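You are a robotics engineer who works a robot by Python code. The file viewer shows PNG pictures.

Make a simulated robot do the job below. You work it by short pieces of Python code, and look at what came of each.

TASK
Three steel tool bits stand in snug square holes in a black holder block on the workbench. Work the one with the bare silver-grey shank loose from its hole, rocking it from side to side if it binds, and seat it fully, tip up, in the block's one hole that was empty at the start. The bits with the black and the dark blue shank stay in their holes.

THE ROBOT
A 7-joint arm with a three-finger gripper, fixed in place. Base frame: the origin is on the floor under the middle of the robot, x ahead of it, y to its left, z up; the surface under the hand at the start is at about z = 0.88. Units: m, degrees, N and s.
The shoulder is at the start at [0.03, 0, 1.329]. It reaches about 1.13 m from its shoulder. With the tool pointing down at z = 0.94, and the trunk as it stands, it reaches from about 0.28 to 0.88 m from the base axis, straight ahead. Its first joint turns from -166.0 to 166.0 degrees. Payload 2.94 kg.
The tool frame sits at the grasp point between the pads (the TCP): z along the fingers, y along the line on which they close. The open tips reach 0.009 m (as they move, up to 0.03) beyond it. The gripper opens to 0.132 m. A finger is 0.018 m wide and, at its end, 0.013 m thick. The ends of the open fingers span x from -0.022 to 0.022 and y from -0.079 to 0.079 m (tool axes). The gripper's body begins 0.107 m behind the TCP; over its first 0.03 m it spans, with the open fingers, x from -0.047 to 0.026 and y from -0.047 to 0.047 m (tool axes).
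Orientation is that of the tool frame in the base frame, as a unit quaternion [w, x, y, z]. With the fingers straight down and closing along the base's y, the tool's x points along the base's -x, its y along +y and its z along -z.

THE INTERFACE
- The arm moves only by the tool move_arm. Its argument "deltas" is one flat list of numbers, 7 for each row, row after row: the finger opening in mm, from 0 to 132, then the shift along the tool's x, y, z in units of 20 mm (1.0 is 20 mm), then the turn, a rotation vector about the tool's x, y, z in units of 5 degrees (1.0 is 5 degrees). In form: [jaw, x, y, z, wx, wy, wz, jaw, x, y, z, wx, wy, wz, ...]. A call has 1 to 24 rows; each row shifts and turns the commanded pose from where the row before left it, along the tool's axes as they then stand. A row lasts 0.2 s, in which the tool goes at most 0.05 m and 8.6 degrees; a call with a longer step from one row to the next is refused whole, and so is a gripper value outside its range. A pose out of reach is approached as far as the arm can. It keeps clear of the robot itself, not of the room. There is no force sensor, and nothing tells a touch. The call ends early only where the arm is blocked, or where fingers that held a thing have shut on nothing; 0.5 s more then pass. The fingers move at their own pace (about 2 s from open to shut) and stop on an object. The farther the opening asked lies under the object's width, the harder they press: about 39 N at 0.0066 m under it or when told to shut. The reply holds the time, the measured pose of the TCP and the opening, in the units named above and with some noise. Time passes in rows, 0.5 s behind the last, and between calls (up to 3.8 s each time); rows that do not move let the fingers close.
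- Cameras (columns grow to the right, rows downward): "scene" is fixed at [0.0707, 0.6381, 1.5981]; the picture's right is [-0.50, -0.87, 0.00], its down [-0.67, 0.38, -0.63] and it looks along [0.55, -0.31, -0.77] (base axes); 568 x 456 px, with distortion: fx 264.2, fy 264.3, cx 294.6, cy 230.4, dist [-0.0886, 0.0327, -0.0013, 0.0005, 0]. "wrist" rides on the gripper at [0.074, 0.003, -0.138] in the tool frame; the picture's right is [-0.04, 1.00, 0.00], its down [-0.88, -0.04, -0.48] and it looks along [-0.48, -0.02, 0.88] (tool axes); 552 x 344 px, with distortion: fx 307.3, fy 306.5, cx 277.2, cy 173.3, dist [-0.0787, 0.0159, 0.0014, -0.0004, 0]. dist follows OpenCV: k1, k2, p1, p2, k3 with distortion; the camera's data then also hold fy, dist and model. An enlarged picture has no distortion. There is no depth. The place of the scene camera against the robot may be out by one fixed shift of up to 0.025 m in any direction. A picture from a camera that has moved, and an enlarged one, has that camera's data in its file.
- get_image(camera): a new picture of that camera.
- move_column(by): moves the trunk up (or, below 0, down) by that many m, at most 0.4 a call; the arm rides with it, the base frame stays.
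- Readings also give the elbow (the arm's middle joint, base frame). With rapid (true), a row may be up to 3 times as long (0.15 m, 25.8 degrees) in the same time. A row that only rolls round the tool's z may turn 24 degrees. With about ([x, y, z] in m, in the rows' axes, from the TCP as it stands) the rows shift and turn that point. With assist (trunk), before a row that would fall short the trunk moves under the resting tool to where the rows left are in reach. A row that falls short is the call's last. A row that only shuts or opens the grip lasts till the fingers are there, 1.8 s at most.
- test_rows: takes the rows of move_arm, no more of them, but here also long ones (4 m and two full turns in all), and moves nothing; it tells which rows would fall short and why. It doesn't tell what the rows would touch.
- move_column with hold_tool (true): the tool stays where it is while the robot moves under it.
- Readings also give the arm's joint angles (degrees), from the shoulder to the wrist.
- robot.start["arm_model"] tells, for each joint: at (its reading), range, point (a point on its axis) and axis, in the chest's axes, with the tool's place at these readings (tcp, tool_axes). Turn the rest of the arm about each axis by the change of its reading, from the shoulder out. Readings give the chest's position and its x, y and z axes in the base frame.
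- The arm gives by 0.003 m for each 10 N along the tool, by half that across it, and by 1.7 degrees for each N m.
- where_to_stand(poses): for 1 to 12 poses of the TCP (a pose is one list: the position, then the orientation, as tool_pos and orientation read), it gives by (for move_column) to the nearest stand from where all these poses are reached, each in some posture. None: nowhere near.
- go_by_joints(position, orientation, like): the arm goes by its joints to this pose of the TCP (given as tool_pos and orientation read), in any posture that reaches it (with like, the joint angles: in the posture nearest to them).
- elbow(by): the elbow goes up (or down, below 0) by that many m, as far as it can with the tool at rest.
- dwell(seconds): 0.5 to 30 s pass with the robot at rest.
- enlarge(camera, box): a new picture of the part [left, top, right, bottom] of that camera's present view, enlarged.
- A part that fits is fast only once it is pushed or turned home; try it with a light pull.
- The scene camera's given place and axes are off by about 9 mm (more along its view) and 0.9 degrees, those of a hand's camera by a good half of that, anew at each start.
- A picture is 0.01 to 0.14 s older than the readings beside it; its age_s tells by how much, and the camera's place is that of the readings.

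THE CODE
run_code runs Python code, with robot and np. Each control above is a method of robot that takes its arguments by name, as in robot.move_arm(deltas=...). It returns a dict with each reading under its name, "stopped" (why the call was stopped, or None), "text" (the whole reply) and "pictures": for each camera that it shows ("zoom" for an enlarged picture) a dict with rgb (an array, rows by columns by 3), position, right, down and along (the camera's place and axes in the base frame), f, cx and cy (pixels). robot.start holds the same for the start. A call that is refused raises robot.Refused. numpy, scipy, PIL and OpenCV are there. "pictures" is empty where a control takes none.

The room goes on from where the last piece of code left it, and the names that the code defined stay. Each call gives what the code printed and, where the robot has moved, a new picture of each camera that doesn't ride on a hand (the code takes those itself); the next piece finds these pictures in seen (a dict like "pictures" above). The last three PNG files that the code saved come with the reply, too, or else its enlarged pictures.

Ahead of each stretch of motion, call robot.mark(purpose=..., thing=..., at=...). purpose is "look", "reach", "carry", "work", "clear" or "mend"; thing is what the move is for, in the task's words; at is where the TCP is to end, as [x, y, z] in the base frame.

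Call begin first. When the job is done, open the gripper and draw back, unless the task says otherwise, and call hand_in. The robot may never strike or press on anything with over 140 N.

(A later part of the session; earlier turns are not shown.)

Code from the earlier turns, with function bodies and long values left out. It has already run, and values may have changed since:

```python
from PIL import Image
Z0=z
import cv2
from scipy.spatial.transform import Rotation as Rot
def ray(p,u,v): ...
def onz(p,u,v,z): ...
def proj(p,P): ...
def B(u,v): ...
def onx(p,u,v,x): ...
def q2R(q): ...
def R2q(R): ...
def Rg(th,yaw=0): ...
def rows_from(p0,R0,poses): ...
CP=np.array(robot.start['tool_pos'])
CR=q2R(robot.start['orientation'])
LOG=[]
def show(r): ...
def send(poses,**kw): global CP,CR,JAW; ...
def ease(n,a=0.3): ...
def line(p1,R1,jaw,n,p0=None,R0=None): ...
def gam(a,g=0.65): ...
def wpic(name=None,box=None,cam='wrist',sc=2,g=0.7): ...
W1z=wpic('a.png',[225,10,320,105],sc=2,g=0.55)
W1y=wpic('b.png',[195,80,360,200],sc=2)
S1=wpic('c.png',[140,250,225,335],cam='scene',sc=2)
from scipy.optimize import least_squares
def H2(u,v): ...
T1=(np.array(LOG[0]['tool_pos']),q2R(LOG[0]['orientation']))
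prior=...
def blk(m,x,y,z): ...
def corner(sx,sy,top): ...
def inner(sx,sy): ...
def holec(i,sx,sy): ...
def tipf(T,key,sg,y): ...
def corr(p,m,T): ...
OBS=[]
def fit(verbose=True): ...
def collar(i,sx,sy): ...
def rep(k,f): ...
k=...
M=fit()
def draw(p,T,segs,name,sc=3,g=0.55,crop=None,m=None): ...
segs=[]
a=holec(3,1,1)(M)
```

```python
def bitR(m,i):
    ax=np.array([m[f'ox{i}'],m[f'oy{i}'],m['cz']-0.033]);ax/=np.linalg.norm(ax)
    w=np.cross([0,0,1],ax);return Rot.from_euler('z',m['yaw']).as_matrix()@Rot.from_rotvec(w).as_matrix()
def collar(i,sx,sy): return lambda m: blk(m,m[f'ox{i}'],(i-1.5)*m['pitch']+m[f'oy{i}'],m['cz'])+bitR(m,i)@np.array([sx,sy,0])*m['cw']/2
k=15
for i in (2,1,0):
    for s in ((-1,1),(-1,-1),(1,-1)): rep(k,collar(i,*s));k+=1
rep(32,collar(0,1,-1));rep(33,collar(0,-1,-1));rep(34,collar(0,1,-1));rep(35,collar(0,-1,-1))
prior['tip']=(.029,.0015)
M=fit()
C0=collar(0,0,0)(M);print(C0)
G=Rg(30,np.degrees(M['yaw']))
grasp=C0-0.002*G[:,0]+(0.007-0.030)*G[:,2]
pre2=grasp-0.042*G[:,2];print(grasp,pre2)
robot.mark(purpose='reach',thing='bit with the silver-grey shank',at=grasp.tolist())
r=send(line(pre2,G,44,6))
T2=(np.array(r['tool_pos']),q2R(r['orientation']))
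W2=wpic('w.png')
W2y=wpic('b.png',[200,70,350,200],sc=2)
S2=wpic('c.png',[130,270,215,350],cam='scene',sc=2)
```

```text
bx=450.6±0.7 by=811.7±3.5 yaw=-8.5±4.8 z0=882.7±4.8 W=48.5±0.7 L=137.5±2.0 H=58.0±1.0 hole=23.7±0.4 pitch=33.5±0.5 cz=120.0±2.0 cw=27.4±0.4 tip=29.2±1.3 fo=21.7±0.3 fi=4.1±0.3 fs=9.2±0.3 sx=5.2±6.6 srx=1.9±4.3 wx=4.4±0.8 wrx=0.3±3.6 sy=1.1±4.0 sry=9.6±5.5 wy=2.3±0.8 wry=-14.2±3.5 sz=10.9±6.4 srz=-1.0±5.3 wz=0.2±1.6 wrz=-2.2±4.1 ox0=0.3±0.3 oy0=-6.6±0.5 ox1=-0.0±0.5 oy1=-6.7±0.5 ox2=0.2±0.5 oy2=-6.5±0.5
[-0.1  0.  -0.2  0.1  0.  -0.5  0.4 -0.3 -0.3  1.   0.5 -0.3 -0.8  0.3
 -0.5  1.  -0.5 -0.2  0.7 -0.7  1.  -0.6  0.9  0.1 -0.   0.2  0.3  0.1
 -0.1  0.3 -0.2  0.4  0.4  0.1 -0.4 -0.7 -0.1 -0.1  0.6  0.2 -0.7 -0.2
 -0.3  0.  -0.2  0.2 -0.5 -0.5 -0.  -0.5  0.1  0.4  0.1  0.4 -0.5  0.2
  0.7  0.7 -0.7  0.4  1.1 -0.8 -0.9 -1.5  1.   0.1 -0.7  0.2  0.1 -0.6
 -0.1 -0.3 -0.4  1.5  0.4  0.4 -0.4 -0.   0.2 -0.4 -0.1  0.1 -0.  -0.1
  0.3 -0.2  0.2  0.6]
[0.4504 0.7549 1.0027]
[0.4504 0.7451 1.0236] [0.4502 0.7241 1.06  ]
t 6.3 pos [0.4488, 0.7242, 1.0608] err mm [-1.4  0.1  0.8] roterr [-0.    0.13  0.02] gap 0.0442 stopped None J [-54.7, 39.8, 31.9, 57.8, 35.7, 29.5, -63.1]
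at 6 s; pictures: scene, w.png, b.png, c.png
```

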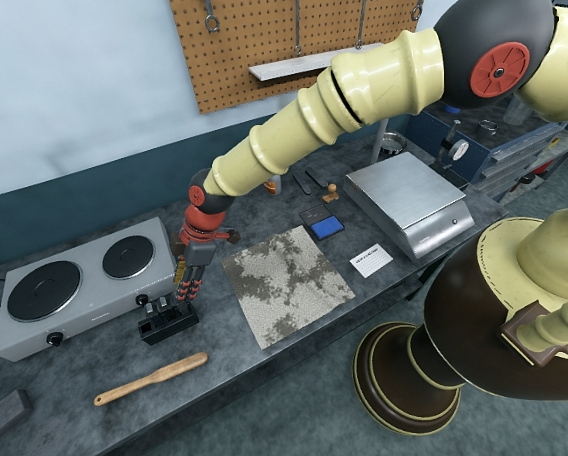

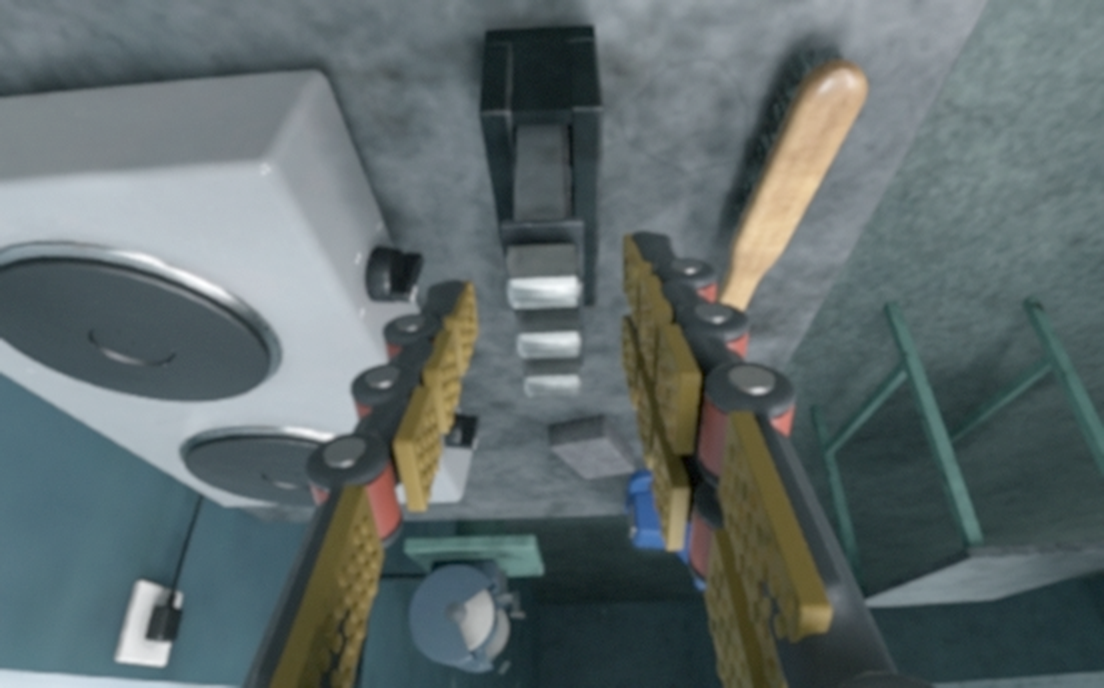

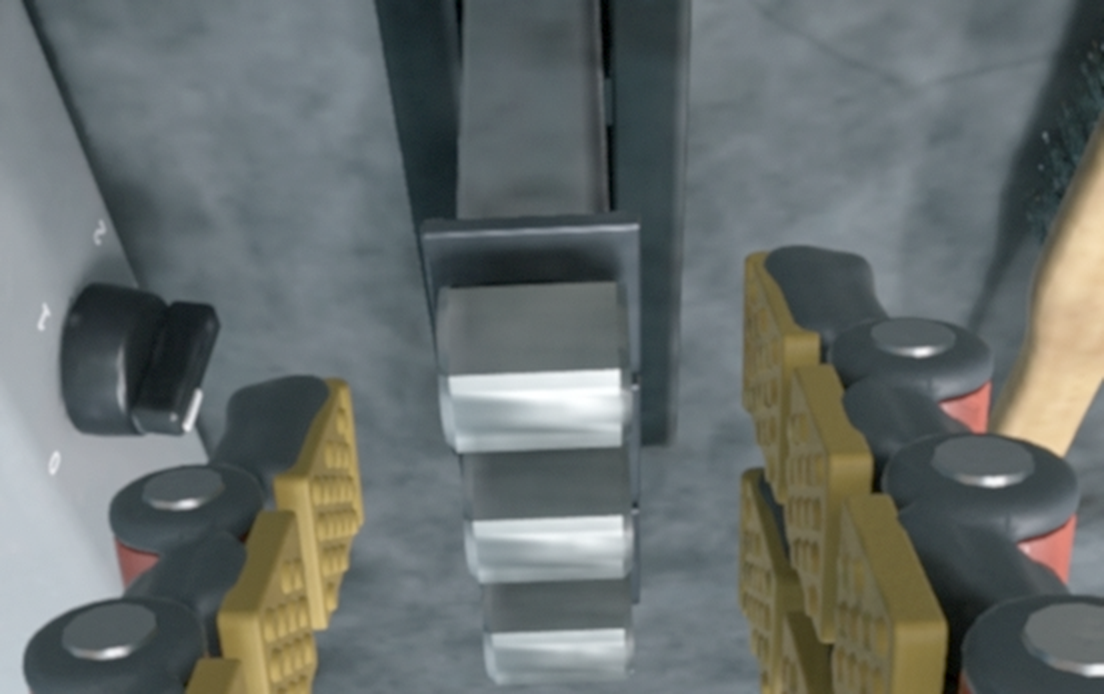

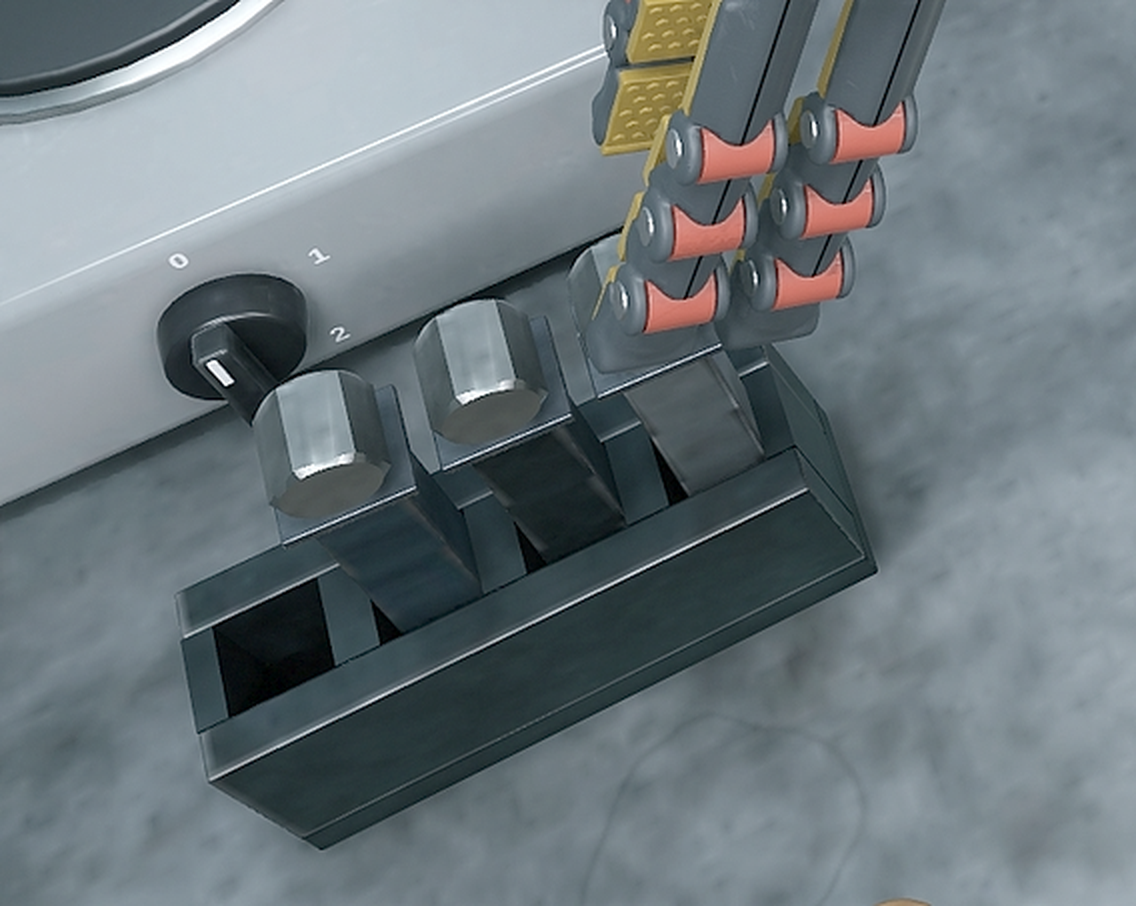

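```python
W2z=wpic('a.png',[220,8,325,125],sc=2,g=0.55)
r=robot.get_image(camera='wrist');print(r.keys(),r['text'])
for p in (W1z,W2z,W2y,W2,r['pictures']['wrist']): print(p['position'],p['along'])
print(T1[1].T@(W1z['position']-T1[0]),T2[1].T@(W2z['position']-T2[0]))
```

```text
dict_keys(['stopped', 'text', 'taken', 'pictures']) taken
[0.4459 0.5797 1.2145] [ 0.0183  0.8037 -0.5948]
[0.4451 0.5909 1.1432] [ 0.0253  0.8512 -0.5241]
[0.4451 0.5909 1.1432] [ 0.0253  0.8512 -0.5241]
[0.4451 0.5909 1.1432] [ 0.0253  0.8512 -0.5241]
[0.4451 0.5909 1.1432] [ 0.0253  0.8512 -0.5241]
[ 0.074   0.0028 -0.1369] [ 0.0743  0.0028 -0.138 ]
at 6 s; pictures: a.png
```

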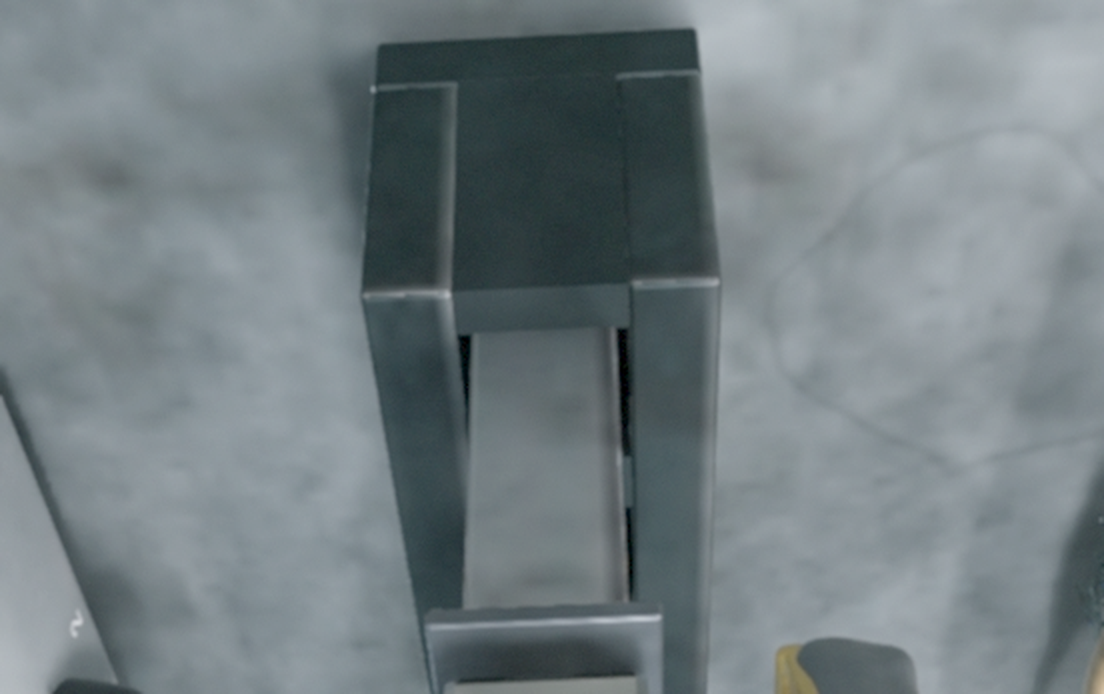

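```python
for f,uv in [(corner(1,-1,0),(378,44)),(corner(-1,-1,0),(696,28)),(corner(1,-1,1),(361,296)),(corner(-1,-1,1),(722,281)),(inner(1,-1),(452,291)),(inner(-1,-1),(630,284)),(holec(0,1,-1),(456,335)),(holec(0,-1,-1),(631,327)),(collar(0,1,-1),(424,625)),(collar(0,-1,-1),(664,615))]:
    OBS.append((W2z,T2,f,H2(*uv),1.))
for f,uv in [(collar(0,1,-1),(421,234)),(collar(0,-1,-1),(641,224)),(corner(-1,1,1),(672,445))]:
    OBS.append((W2y,T2,f,H2(*uv),1.))
for f,uv in [(tipf(T2,'fs',1,-.022),(348,379)),(tipf(T2,'fs',-1,-.022),(365,522)),(tipf(T2,'fo',1,.022),(746,253)),(tipf(T2,'fi',1,.022),(743,405)),(tipf(T2,'fi',-1,.022),(742,470)),(tipf(T2,'fo',-1,.022),(740,600))]:
    OBS.append((W2y,T2,f,H2(*uv),2.))
OBS.append((S1,None,tipf(T1,'fs',-1,-.025),H2(485,183),2.))
OBS.append((S2,None,tipf(T2,'fs',-1,-.022),H2(604,155),2.))
M=fit()
C0=collar(0,0,0)(M);print(C0,T2[1].T@(C0-T2[0]))
```

```text
bx=450.5±0.3 by=813.0±1.2 yaw=-6.8±3.7 z0=880.7±1.2 W=48.8±0.3 L=138.3±0.9 H=58.3±0.4 hole=23.9±0.2 pitch=33.6±0.2 cz=120.7±0.8 cw=27.7±0.2 tip=29.7±1.2 fo=21.8±0.2 fi=4.1±0.2 fs=9.1±0.2 sx=4.0±4.0 srx=2.3±4.0 wx=4.8±0.6 wrx=-1.3±1.5 sy=0.5±3.5 sry=11.0±4.5 wy=1.7±0.4 wry=-15.3±2.2 sz=13.7±3.5 srz=0.6±4.5 wz=0.6±1.5 wrz=-3.5±3.2 ox0=0.4±0.2 oy0=-6.8±0.4 ox1=0.1±0.4 oy1=-6.8±0.5 ox2=0.3±0.4 oy2=-6.6±0.5
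[-0.   0.1 -0.3  0.2  0.1 -0.4  0.3 -0.2 -0.4  1.   0.3 -0.3 -0.7  0.2
 -0.6  0.9 -0.4 -0.3  0.9 -0.9  1.3 -0.6  1.1  0.2 -0.1  0.3  0.1  0.3
 -0.4  0.5 -0.5  0.7  0.6  0.1 -0.3 -1.  -0.4  0.1  0.8  0.3 -0.6 -0.4
 -0.5  0.3 -0.   0.3 -0.4 -0.7 -0.3 -0.7  0.2  0.   0.1  0.5 -0.2  0.2
  0.6  0.7 -0.4  0.4  1.  -0.6 -0.6 -1.3  0.6 -0.1 -0.3 -0.  -0.2 -0.8
  0.3 -0.5 -0.5  1.5  0.5  0.3  0.2  0.5  0.7  0.   0.5  0.7  0.5  0.5
  0.8  0.3  0.6  1.1 -0.7  0.  -0.3  0.4  0.5  0.2 -0.7 -0.5  0.6  0.6
 -0.6  0.1  1.  -0.9 -0.8 -0.7  0.9 -0.2 -1.   0.3  0.6 -0.1 -0.5  0.7
  0.   1.5 -0.2 -0.9 -0.4 -0.6 -0.8 -0.4 -0.6 -0.8 -0.6 -0.7 -0.6 -0.4
  0.3 -0.9 -0.2  0.3]
[0.4505 0.7557 1.0014] [ 0.0024 -0.0016  0.0673]
at 6 s; pictures: none, as the robot has not moved
```

```python
G=Rg(30,np.degrees(M['yaw']))
grasp=C0-0.0015*G[:,0]+(0.007-0.030)*G[:,2]+[0.001,0,-0.0006]
robot.mark(purpose='reach',thing='bit with the silver-grey shank',at=grasp.tolist())
r=send(line(grasp,G,37,5))
T3=(np.array(r['tool_pos']),q2R(r['orientation']));print(T3[1].T@(C0-T3[0]))
W3y=wpic('b.png',[200,70,350,200],sc=2)
SB=[130,270,215,350]
S3=wpic('c.png',SB,cam='scene',sc=2)
```

```text
t 7.7 pos [0.4509, 0.7452, 1.024] err mm [-0.5 -0.3  2.6] roterr [-0.02  0.1  -0.  ] gap 0.0369 stopped None J [-55.4, 46.1, 30.5, 53.2, 35.6, 29.0, -62.4]
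[0.0022 0.0004 0.0249]
at 8 s; pictures: scene, b.png, c.png
```

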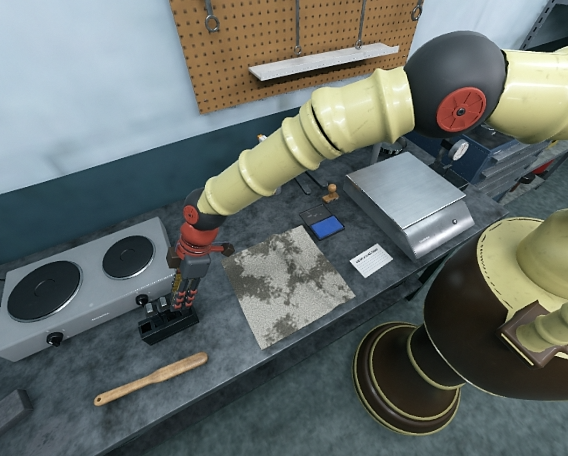

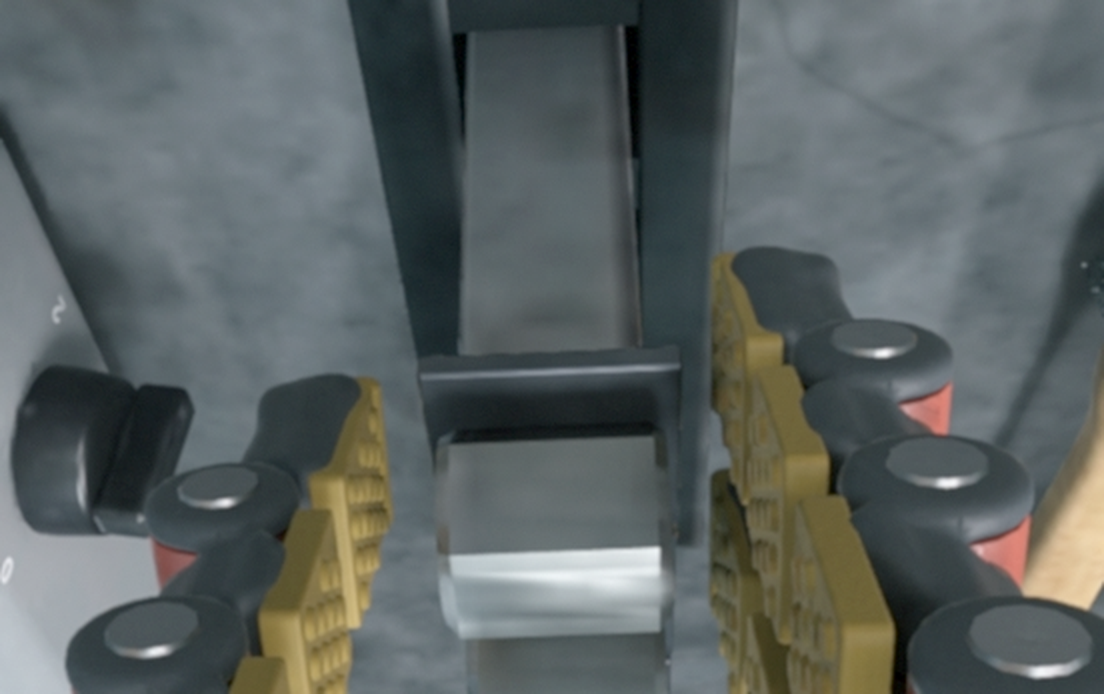

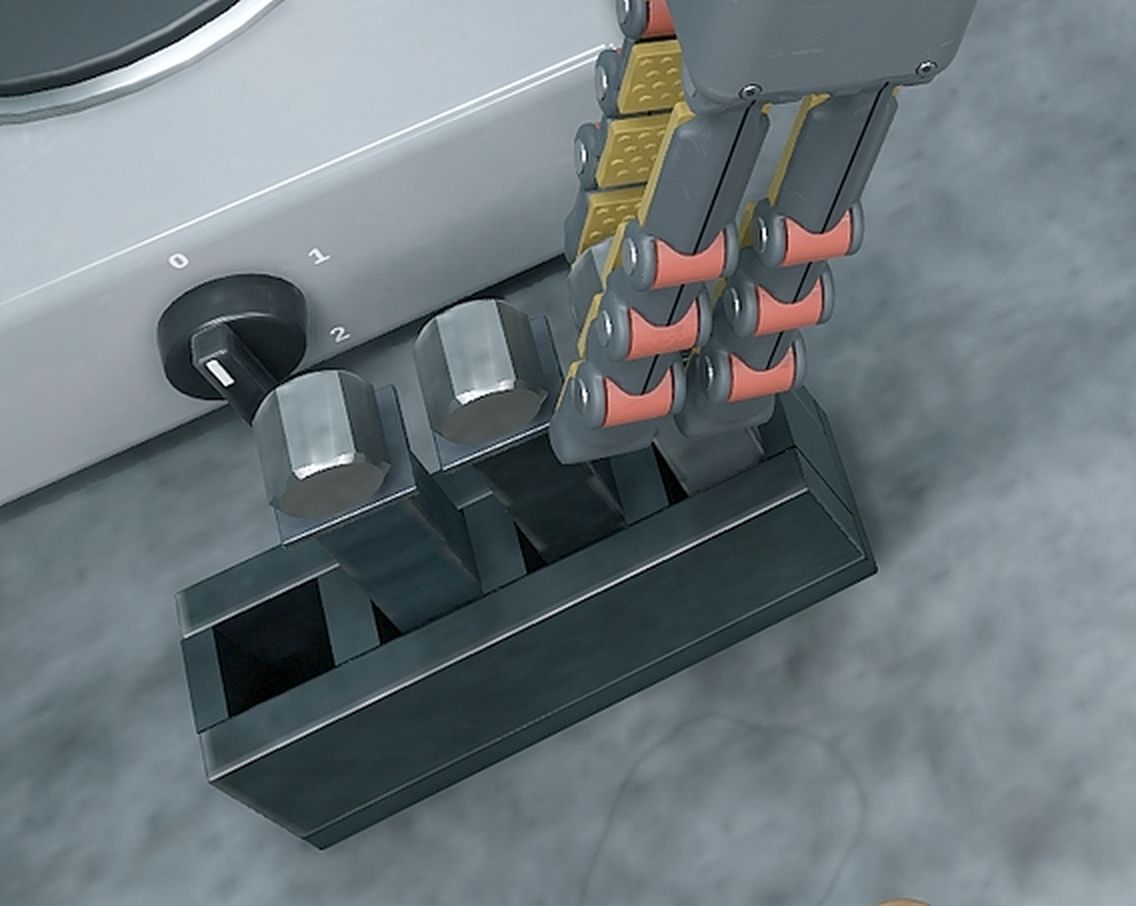

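```python
g2=CP+[0,0,-0.002]
robot.mark(purpose='reach',thing='bit with the silver-grey shank',at=g2.tolist())
r=send([(33,g2,G),(15,g2,G)])
def TT(r): return (np.array(r['tool_pos']),q2R(r['orientation']))
T4=TT(r);print(T4[1].T@(C0-T4[0]))
WB=[190,10,360,200]
W4y=wpic('b.png',[200,70,350,200],sc=2)
W4=wpic('a.png',WB,sc=2)
S4=wpic('c.png',SB,cam='scene',sc=2)
```

```text
t 8.7 pos [0.4502, 0.7457, 1.02] err mm [-1.2  0.2  0.6] roterr [-0.08  0.2  -0.06] gap 0.0278 stopped None J [-55.5, 46.4, 30.4, 53.0, 35.5, 29.1, -62.2]
[ 0.0006 -0.0003  0.0212]
at 9 s; pictures: scene, b.png, a.png, c.png
```

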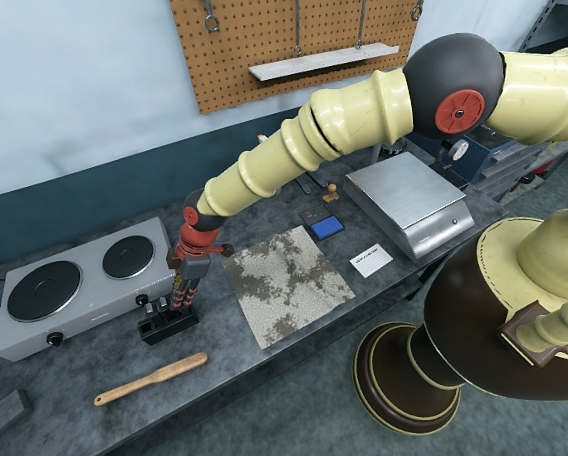

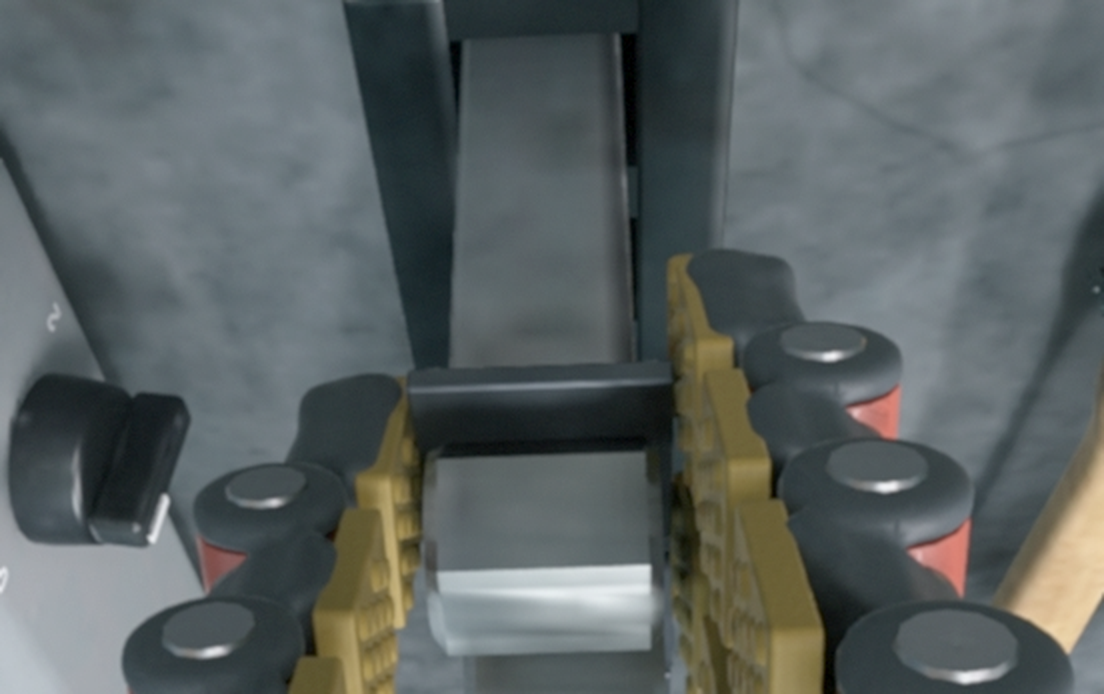

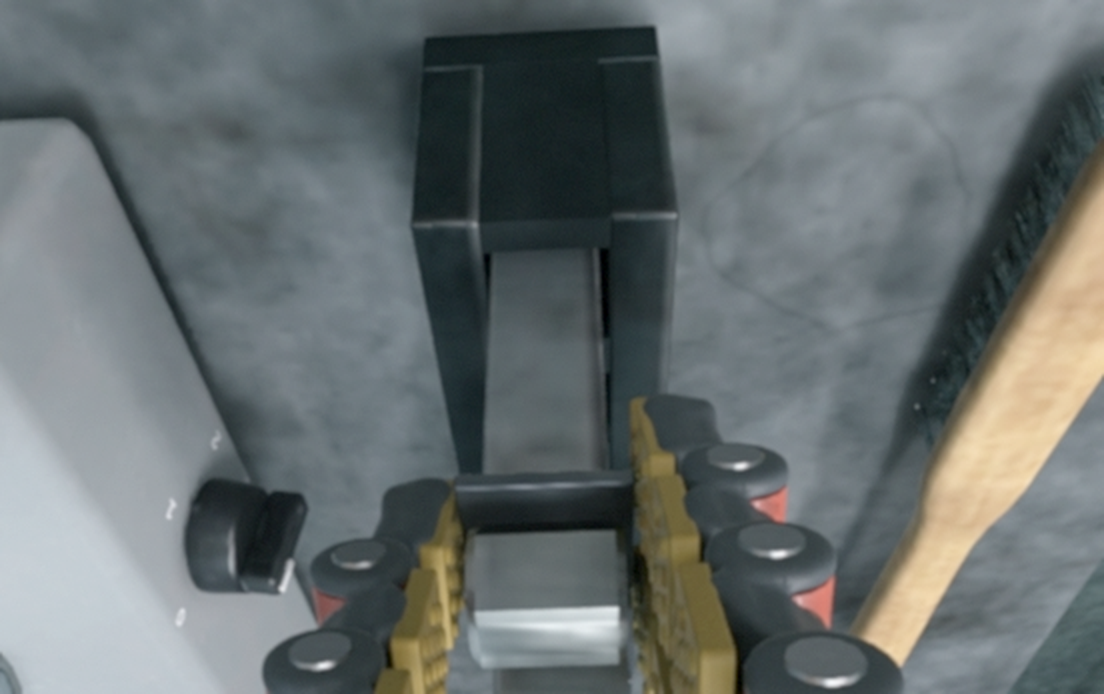

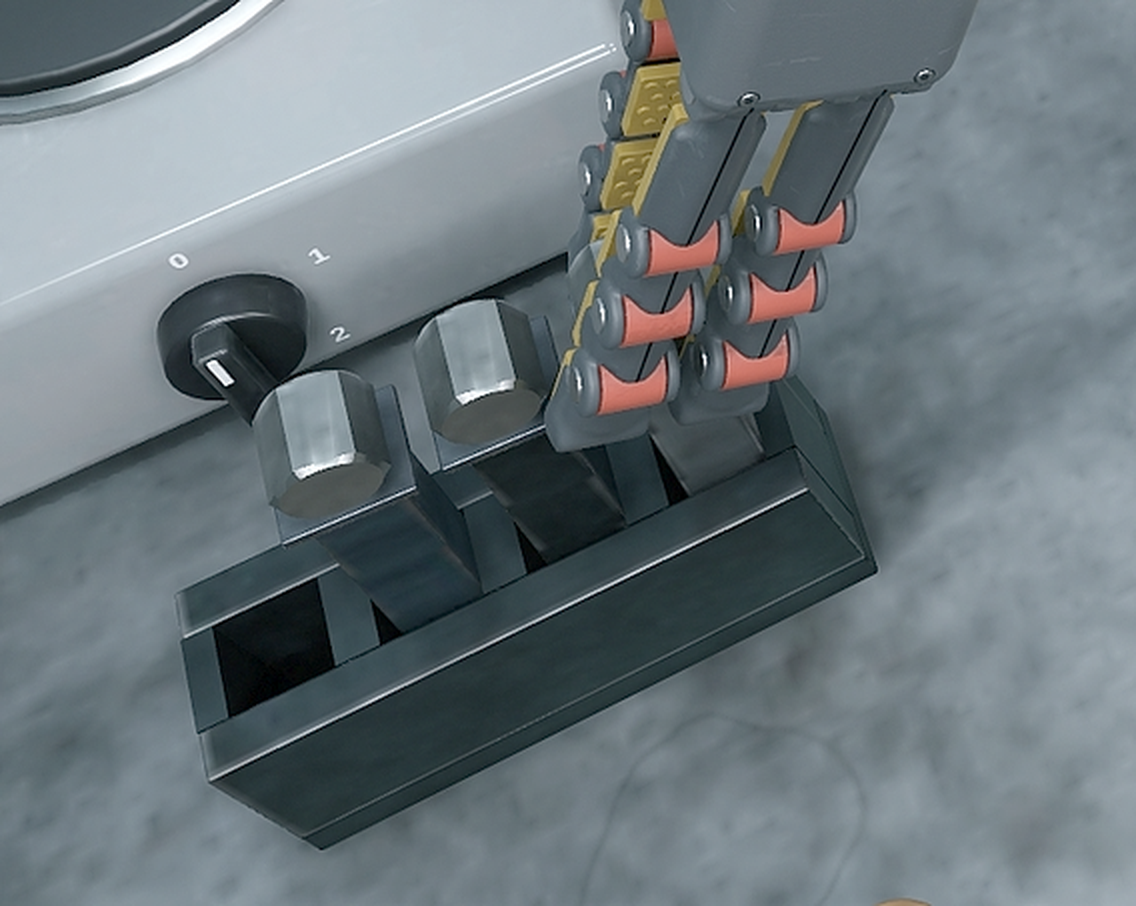

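```python
GP,GR=CP.copy(),CR.copy()
PIV=blk(M,0,-1.5*M['pitch'],0.033)
AX=Rot.from_euler('z',M['yaw']).as_matrix()
def bp(a,d,b=0):
    Rr=Rot.from_rotvec(AX[:,0]*np.radians(-a)+AX[:,1]*np.radians(b)).as_matrix()
    return (15,PIV+Rr@(GP-PIV)+AX@np.array(d),Rr@GR)
ps=[bp(4.0*s,[0,0,0.007*s],-0.5*s) for s in ease(5)]
robot.mark(purpose='work',thing='bit with the silver-grey shank',at=ps[-1][1].tolist())
r=send(ps)
T5=TT(r)
W5=wpic('a.png',WB,sc=2)
S5=wpic('c.png',SB,cam='scene',sc=2)
```

```text
t 9.9 pos [0.4504, 0.7526, 1.0305] err mm [-0.2 -0.4  3.1] roterr [-0.01 -0.06 -0.09] gap 0.0278 stopped None J [-56.7, 48.8, 26.0, 52.3, 25.6, 32.5, -52.3]
at 10 s; pictures: scene, a.png, c.png
```

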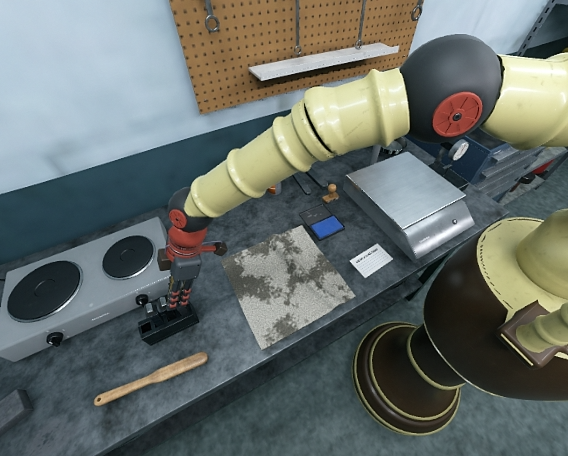

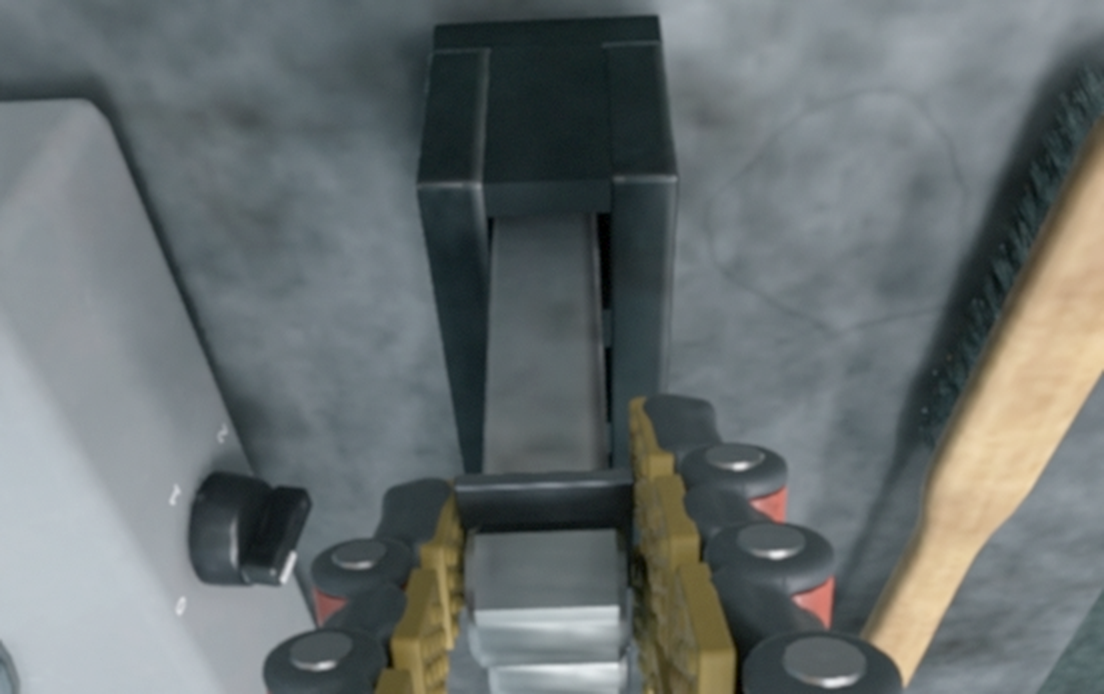

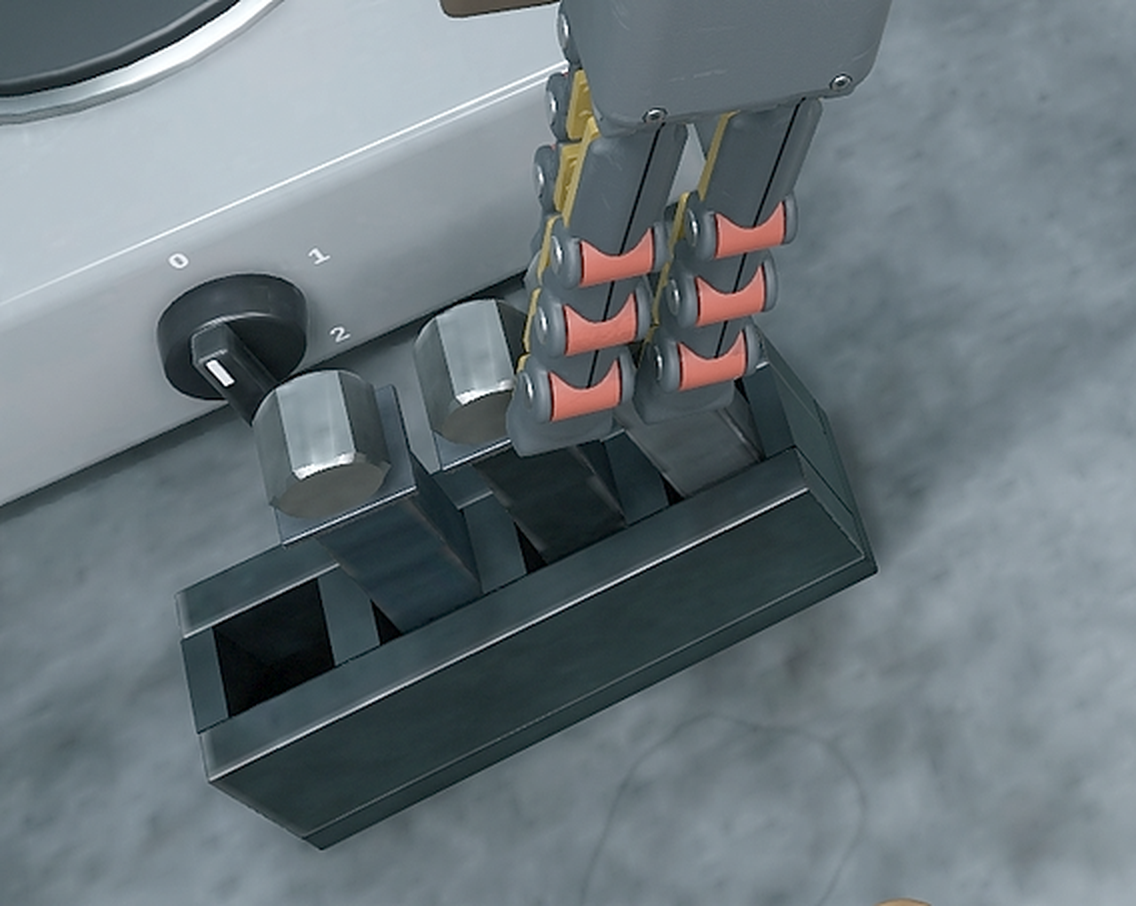

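```python
e=bp(4.2,[-0.0008,0,0.032],-0.5)
robot.mark(purpose='work',thing='bit with the silver-grey shank',at=e[1].tolist())
r=send(line(e[1],e[2],15,6))
T6=TT(r)
W6=wpic('a.png',WB,sc=2)
S6=wpic('c.png',SB,cam='scene',sc=2)
```

```text
t 11.4 pos [0.4488, 0.7533, 1.0539] err mm [-1.  -0.   1.5] roterr [ 0.11  0.02 -0.07] gap 0.0278 stopped None J [-56.7, 47.0, 25.4, 53.2, 24.6, 33.9, -51.1]
at 11 s; pictures: scene, a.png, c.png
```

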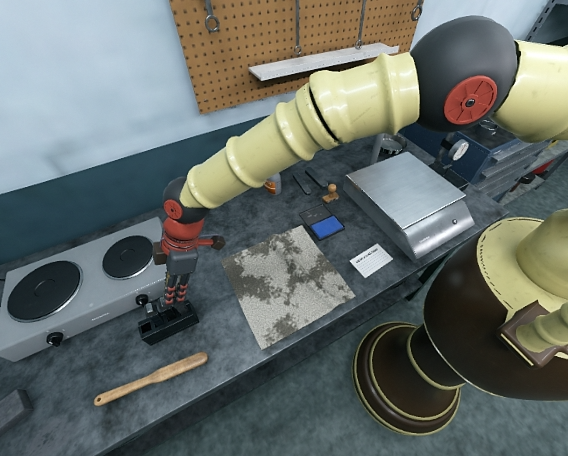

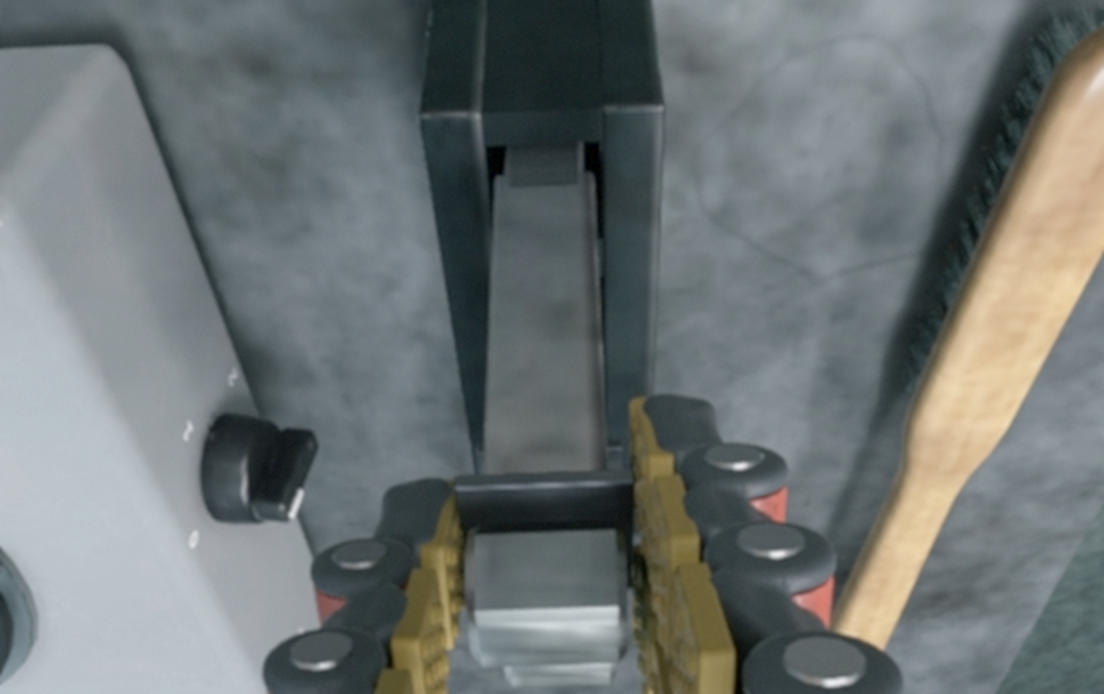

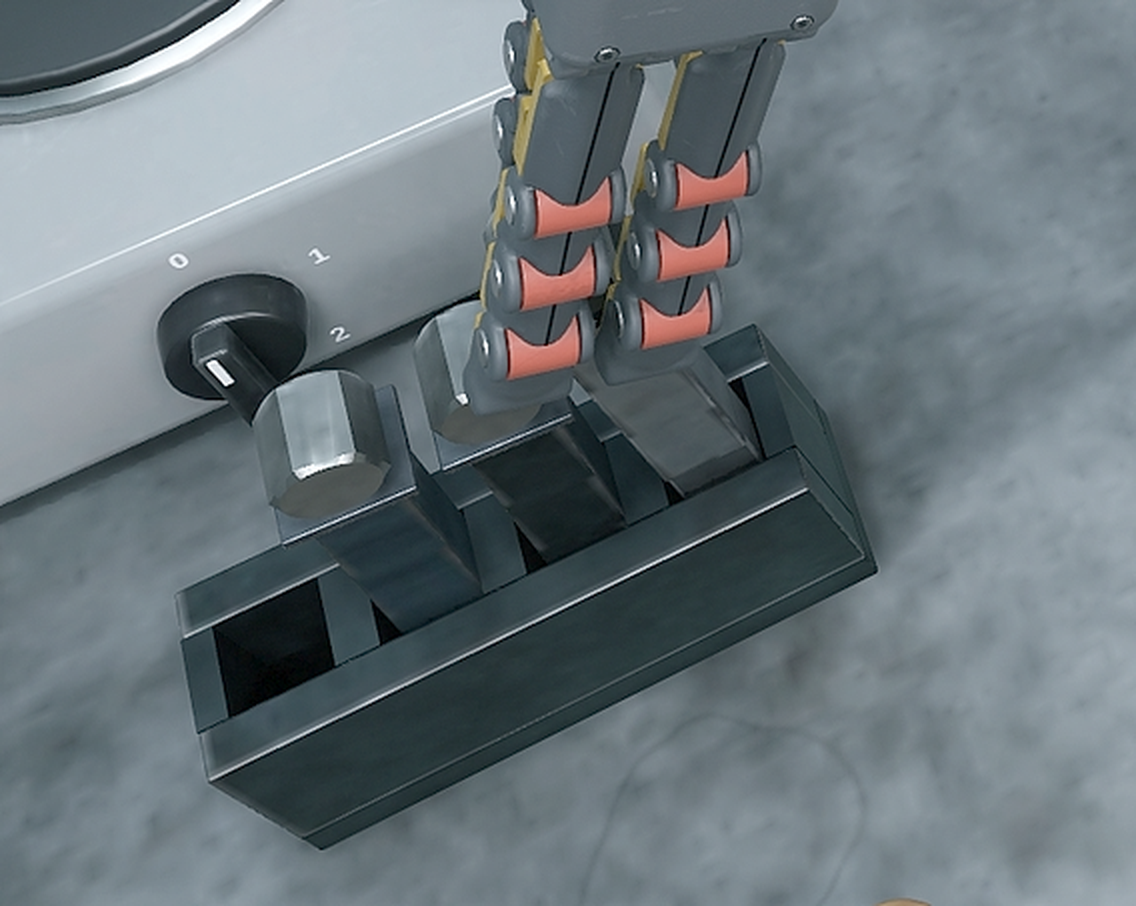

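```python
e=bp(4.2,[-0.0008,0,0.066],-0.5)
robot.mark(purpose='work',thing='bit with the silver-grey shank',at=e[1].tolist())
r=send(line(e[1],e[2],15,5))
T7=TT(r)
W7=wpic('a.png',[200,0,350,160],sc=2)
S7=wpic('c.png',SB,cam='scene',sc=2)
```

```text
t 12.8 pos [0.448, 0.753, 1.0885] err mm [-1.8 -0.3  2.1] roterr [ 0.11  0.02 -0.07] gap 0.0278 stopped None J [-56.7, 44.8, 24.5, 54.0, 23.2, 36.1, -49.4]
at 13 s; pictures: scene, a.png, c.png
```

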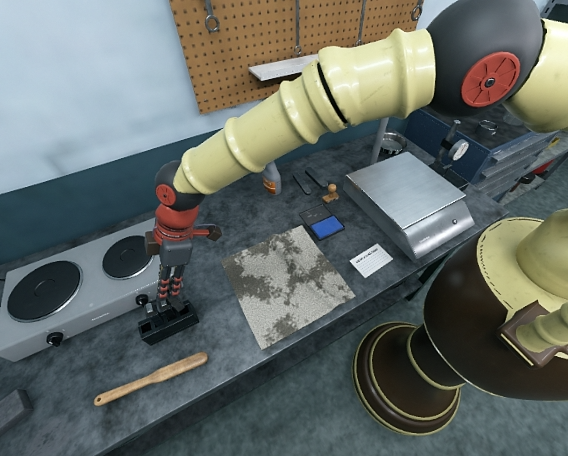

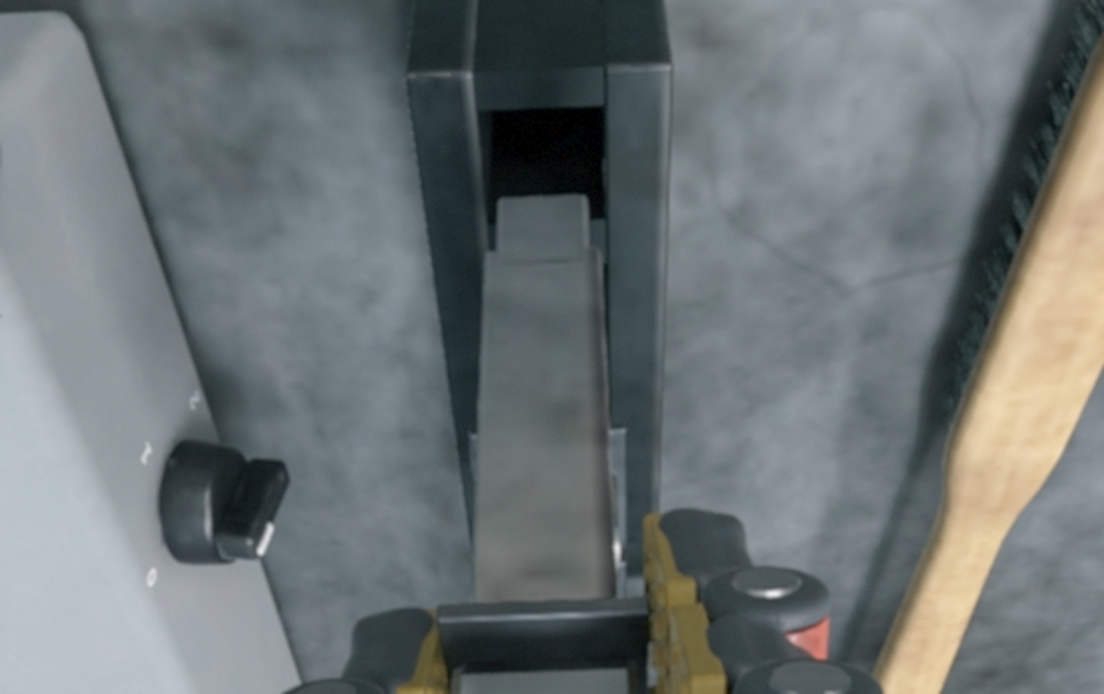

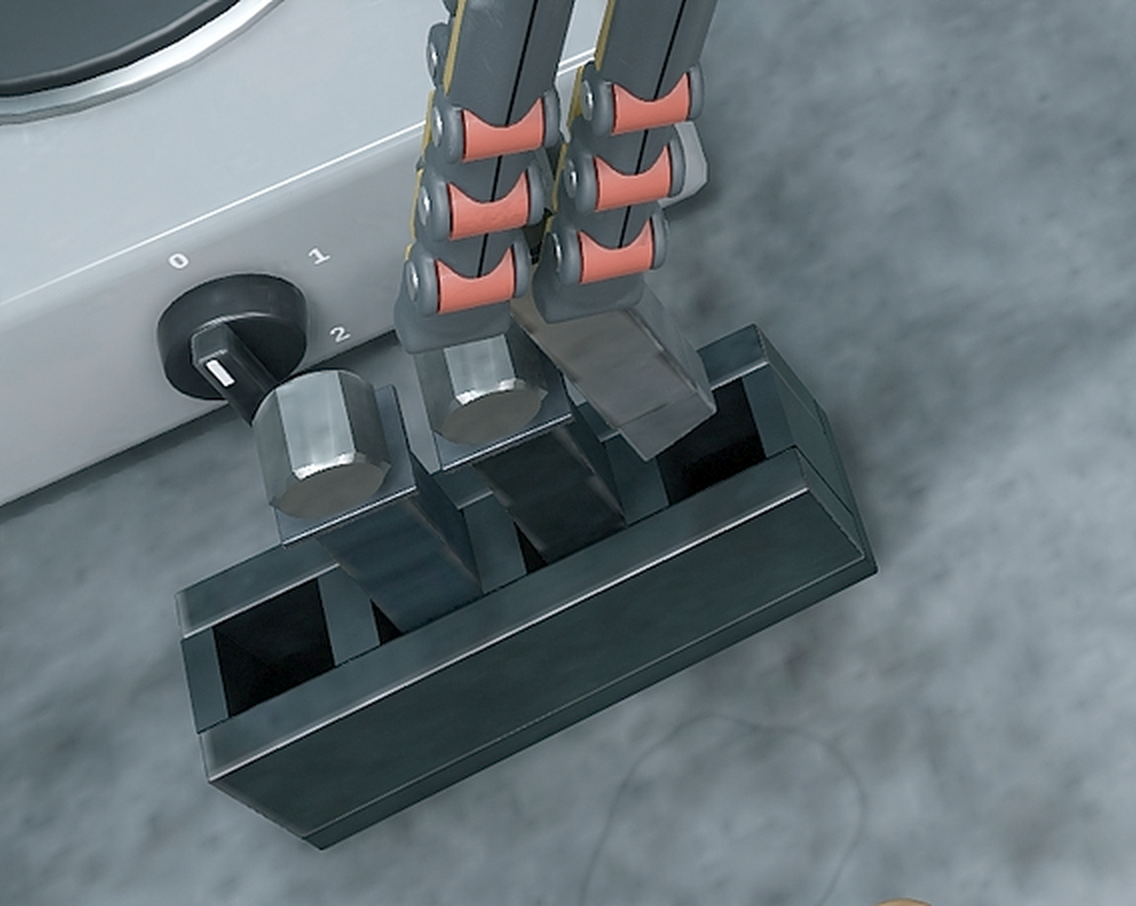

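```python
def tri(obs):
    A=np.zeros((3,3));b=np.zeros(3);L=[]
    for p,T,uv in obs:
        o,d=ray(corr(p,M,T),*uv);Q=np.eye(3)-np.outer(d,d);A+=Q;b+=Q@o;L.append((o,Q))
    X=np.linalg.solve(A,b);return X,[round(float(np.linalg.norm(Q@(X-o)))*1000,2) for o,Q in L]
X,e_=tri([(S7,None,H2(717,412)),(W7,T7,H2(587,194))]);H0=holec(0,0,0)(M);H3=holec(3,0,0)(M)
print(X,e_,'rel hole',(X-H0)*1000,H0,H3)
q=corr(S7,M,None)
for uv in [(645,461),(717,412),(620,428),(698,392)]: print(uv,(onx(q,*H2(*uv),X[0])-H0)*1000)
S7b=wpic('c.png',[160,290,200,325],cam='scene',sc=2,g=0.55)
W7b=wpic('a.png',[245,15,300,75],sc=2,g=0.5)
```

```text
[0.442  0.7538 0.9641] [0.01, 0.01] rel hole [-8.1696 -8.7156 25.0554] [0.4501 0.7625 0.939 ] [0.4508 0.8634 0.939 ]
(645, 461) [-8.1696 10.4765 18.7383]
(717, 412) [-8.1696 -8.7206 25.0422]
(620, 428) [-8.1696  9.5948 37.9561]
(698, 392) [-8.1696 -8.3567 37.4996]
at 13 s; pictures: c.png, a.png
```

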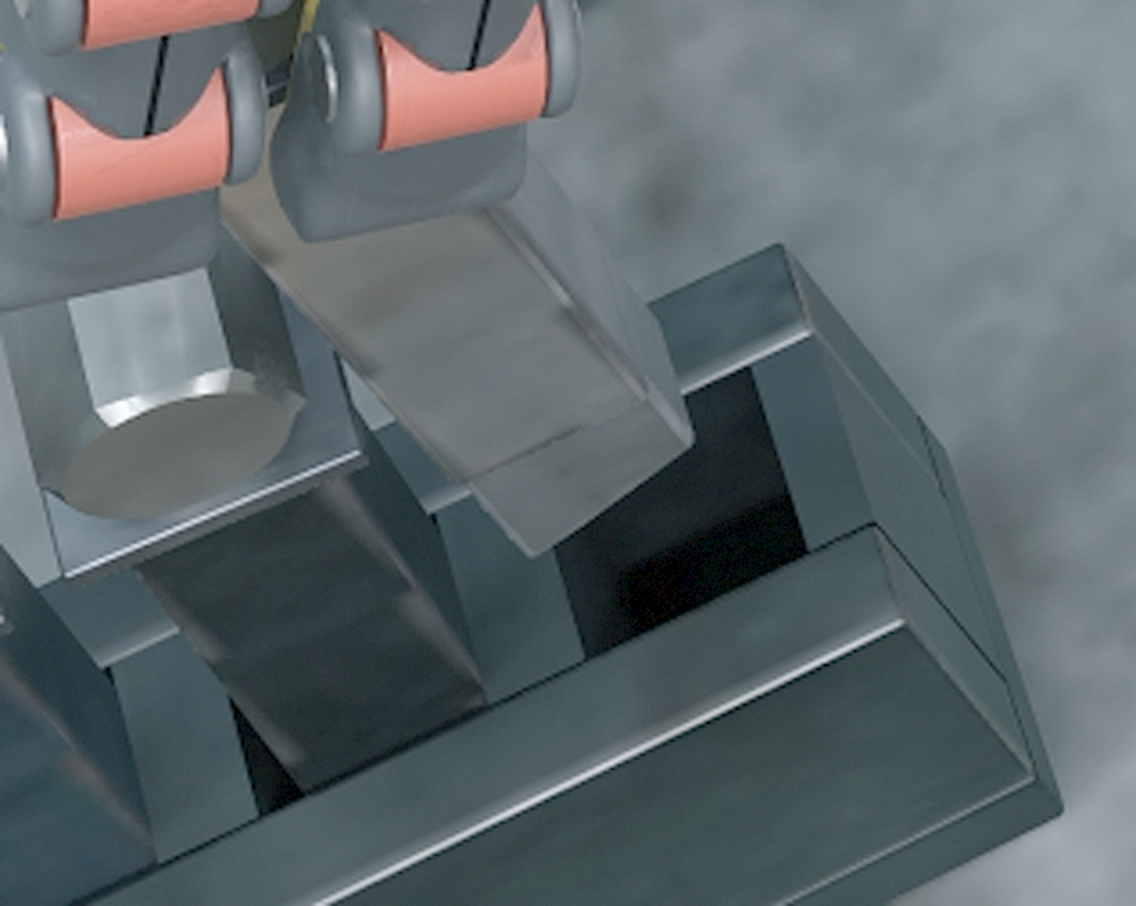

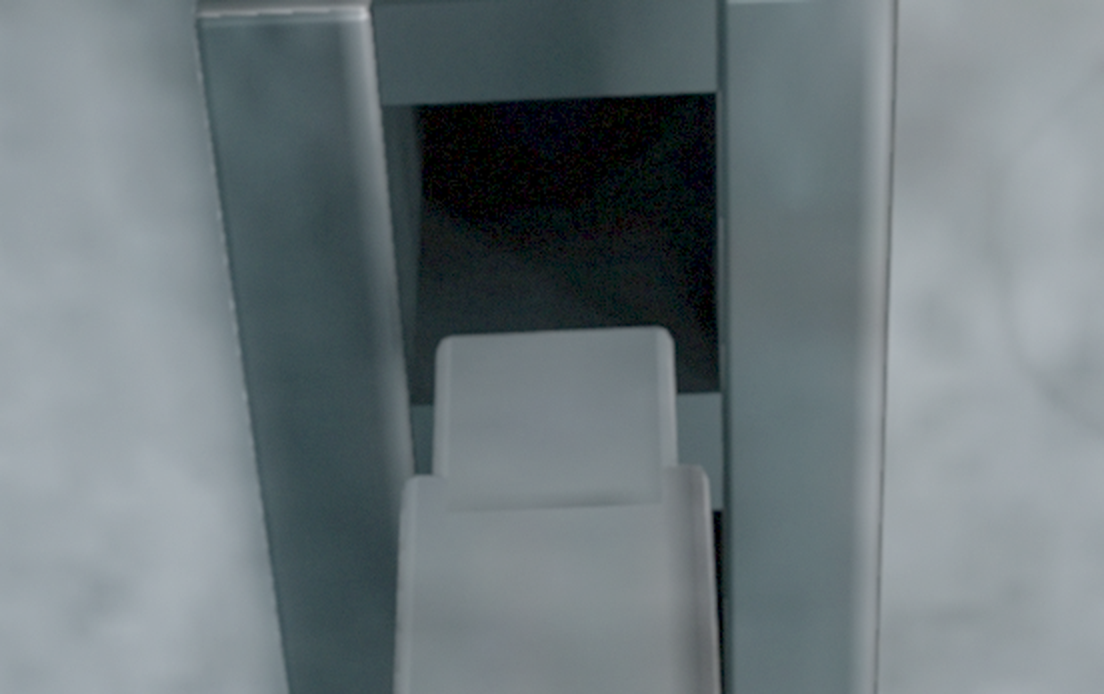

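```python
from scipy.interpolate import CubicSpline
wp=np.array([(0,0,66),(-16,-4,67),(-33,-3,68),(-44,12,68),(-46,45,68),(-43,80,66),(-32,98,63),(-14,102,60),(0.5,100.2,57)])/1000+[-0.0008,0,0]
s=np.r_[0,np.cumsum(np.linalg.norm(np.diff(wp,axis=0),axis=1))];cs=CubicSpline(s/s[-1],wp)
ps=[bp(4.2,cs(t),-0.5) for t in ease(16,0.2)]
t=robot.test_rows(deltas=rows_from(CP,CR,ps+[bp(4.2,[0,0.1,-0.005],-0.5)]))['text'];print(t)
if 'every row' in t:
    robot.mark(purpose='carry',thing='bit with the silver-grey shank',at=ps[-1][1].tolist())
    r=send(ps)
    T8=TT(r)
    W8=wpic('a.png',[200,0,350,160],sc=2)
    S8=wpic('c.png',[120,292,185,348],cam='scene',sc=2,g=0.6)
```

```text
every row is in reach
t 16.4 pos [0.451, 0.8528, 1.0796] err mm [ 0.  -0.7  2.2] roterr [ 0.11  0.02 -0.07] gap 0.0278 stopped None J [-60.4, 65.9, 10.8, 33.2, 16.3, 47.5, -38.0]
at 16 s; pictures: scene, a.png, c.png
```

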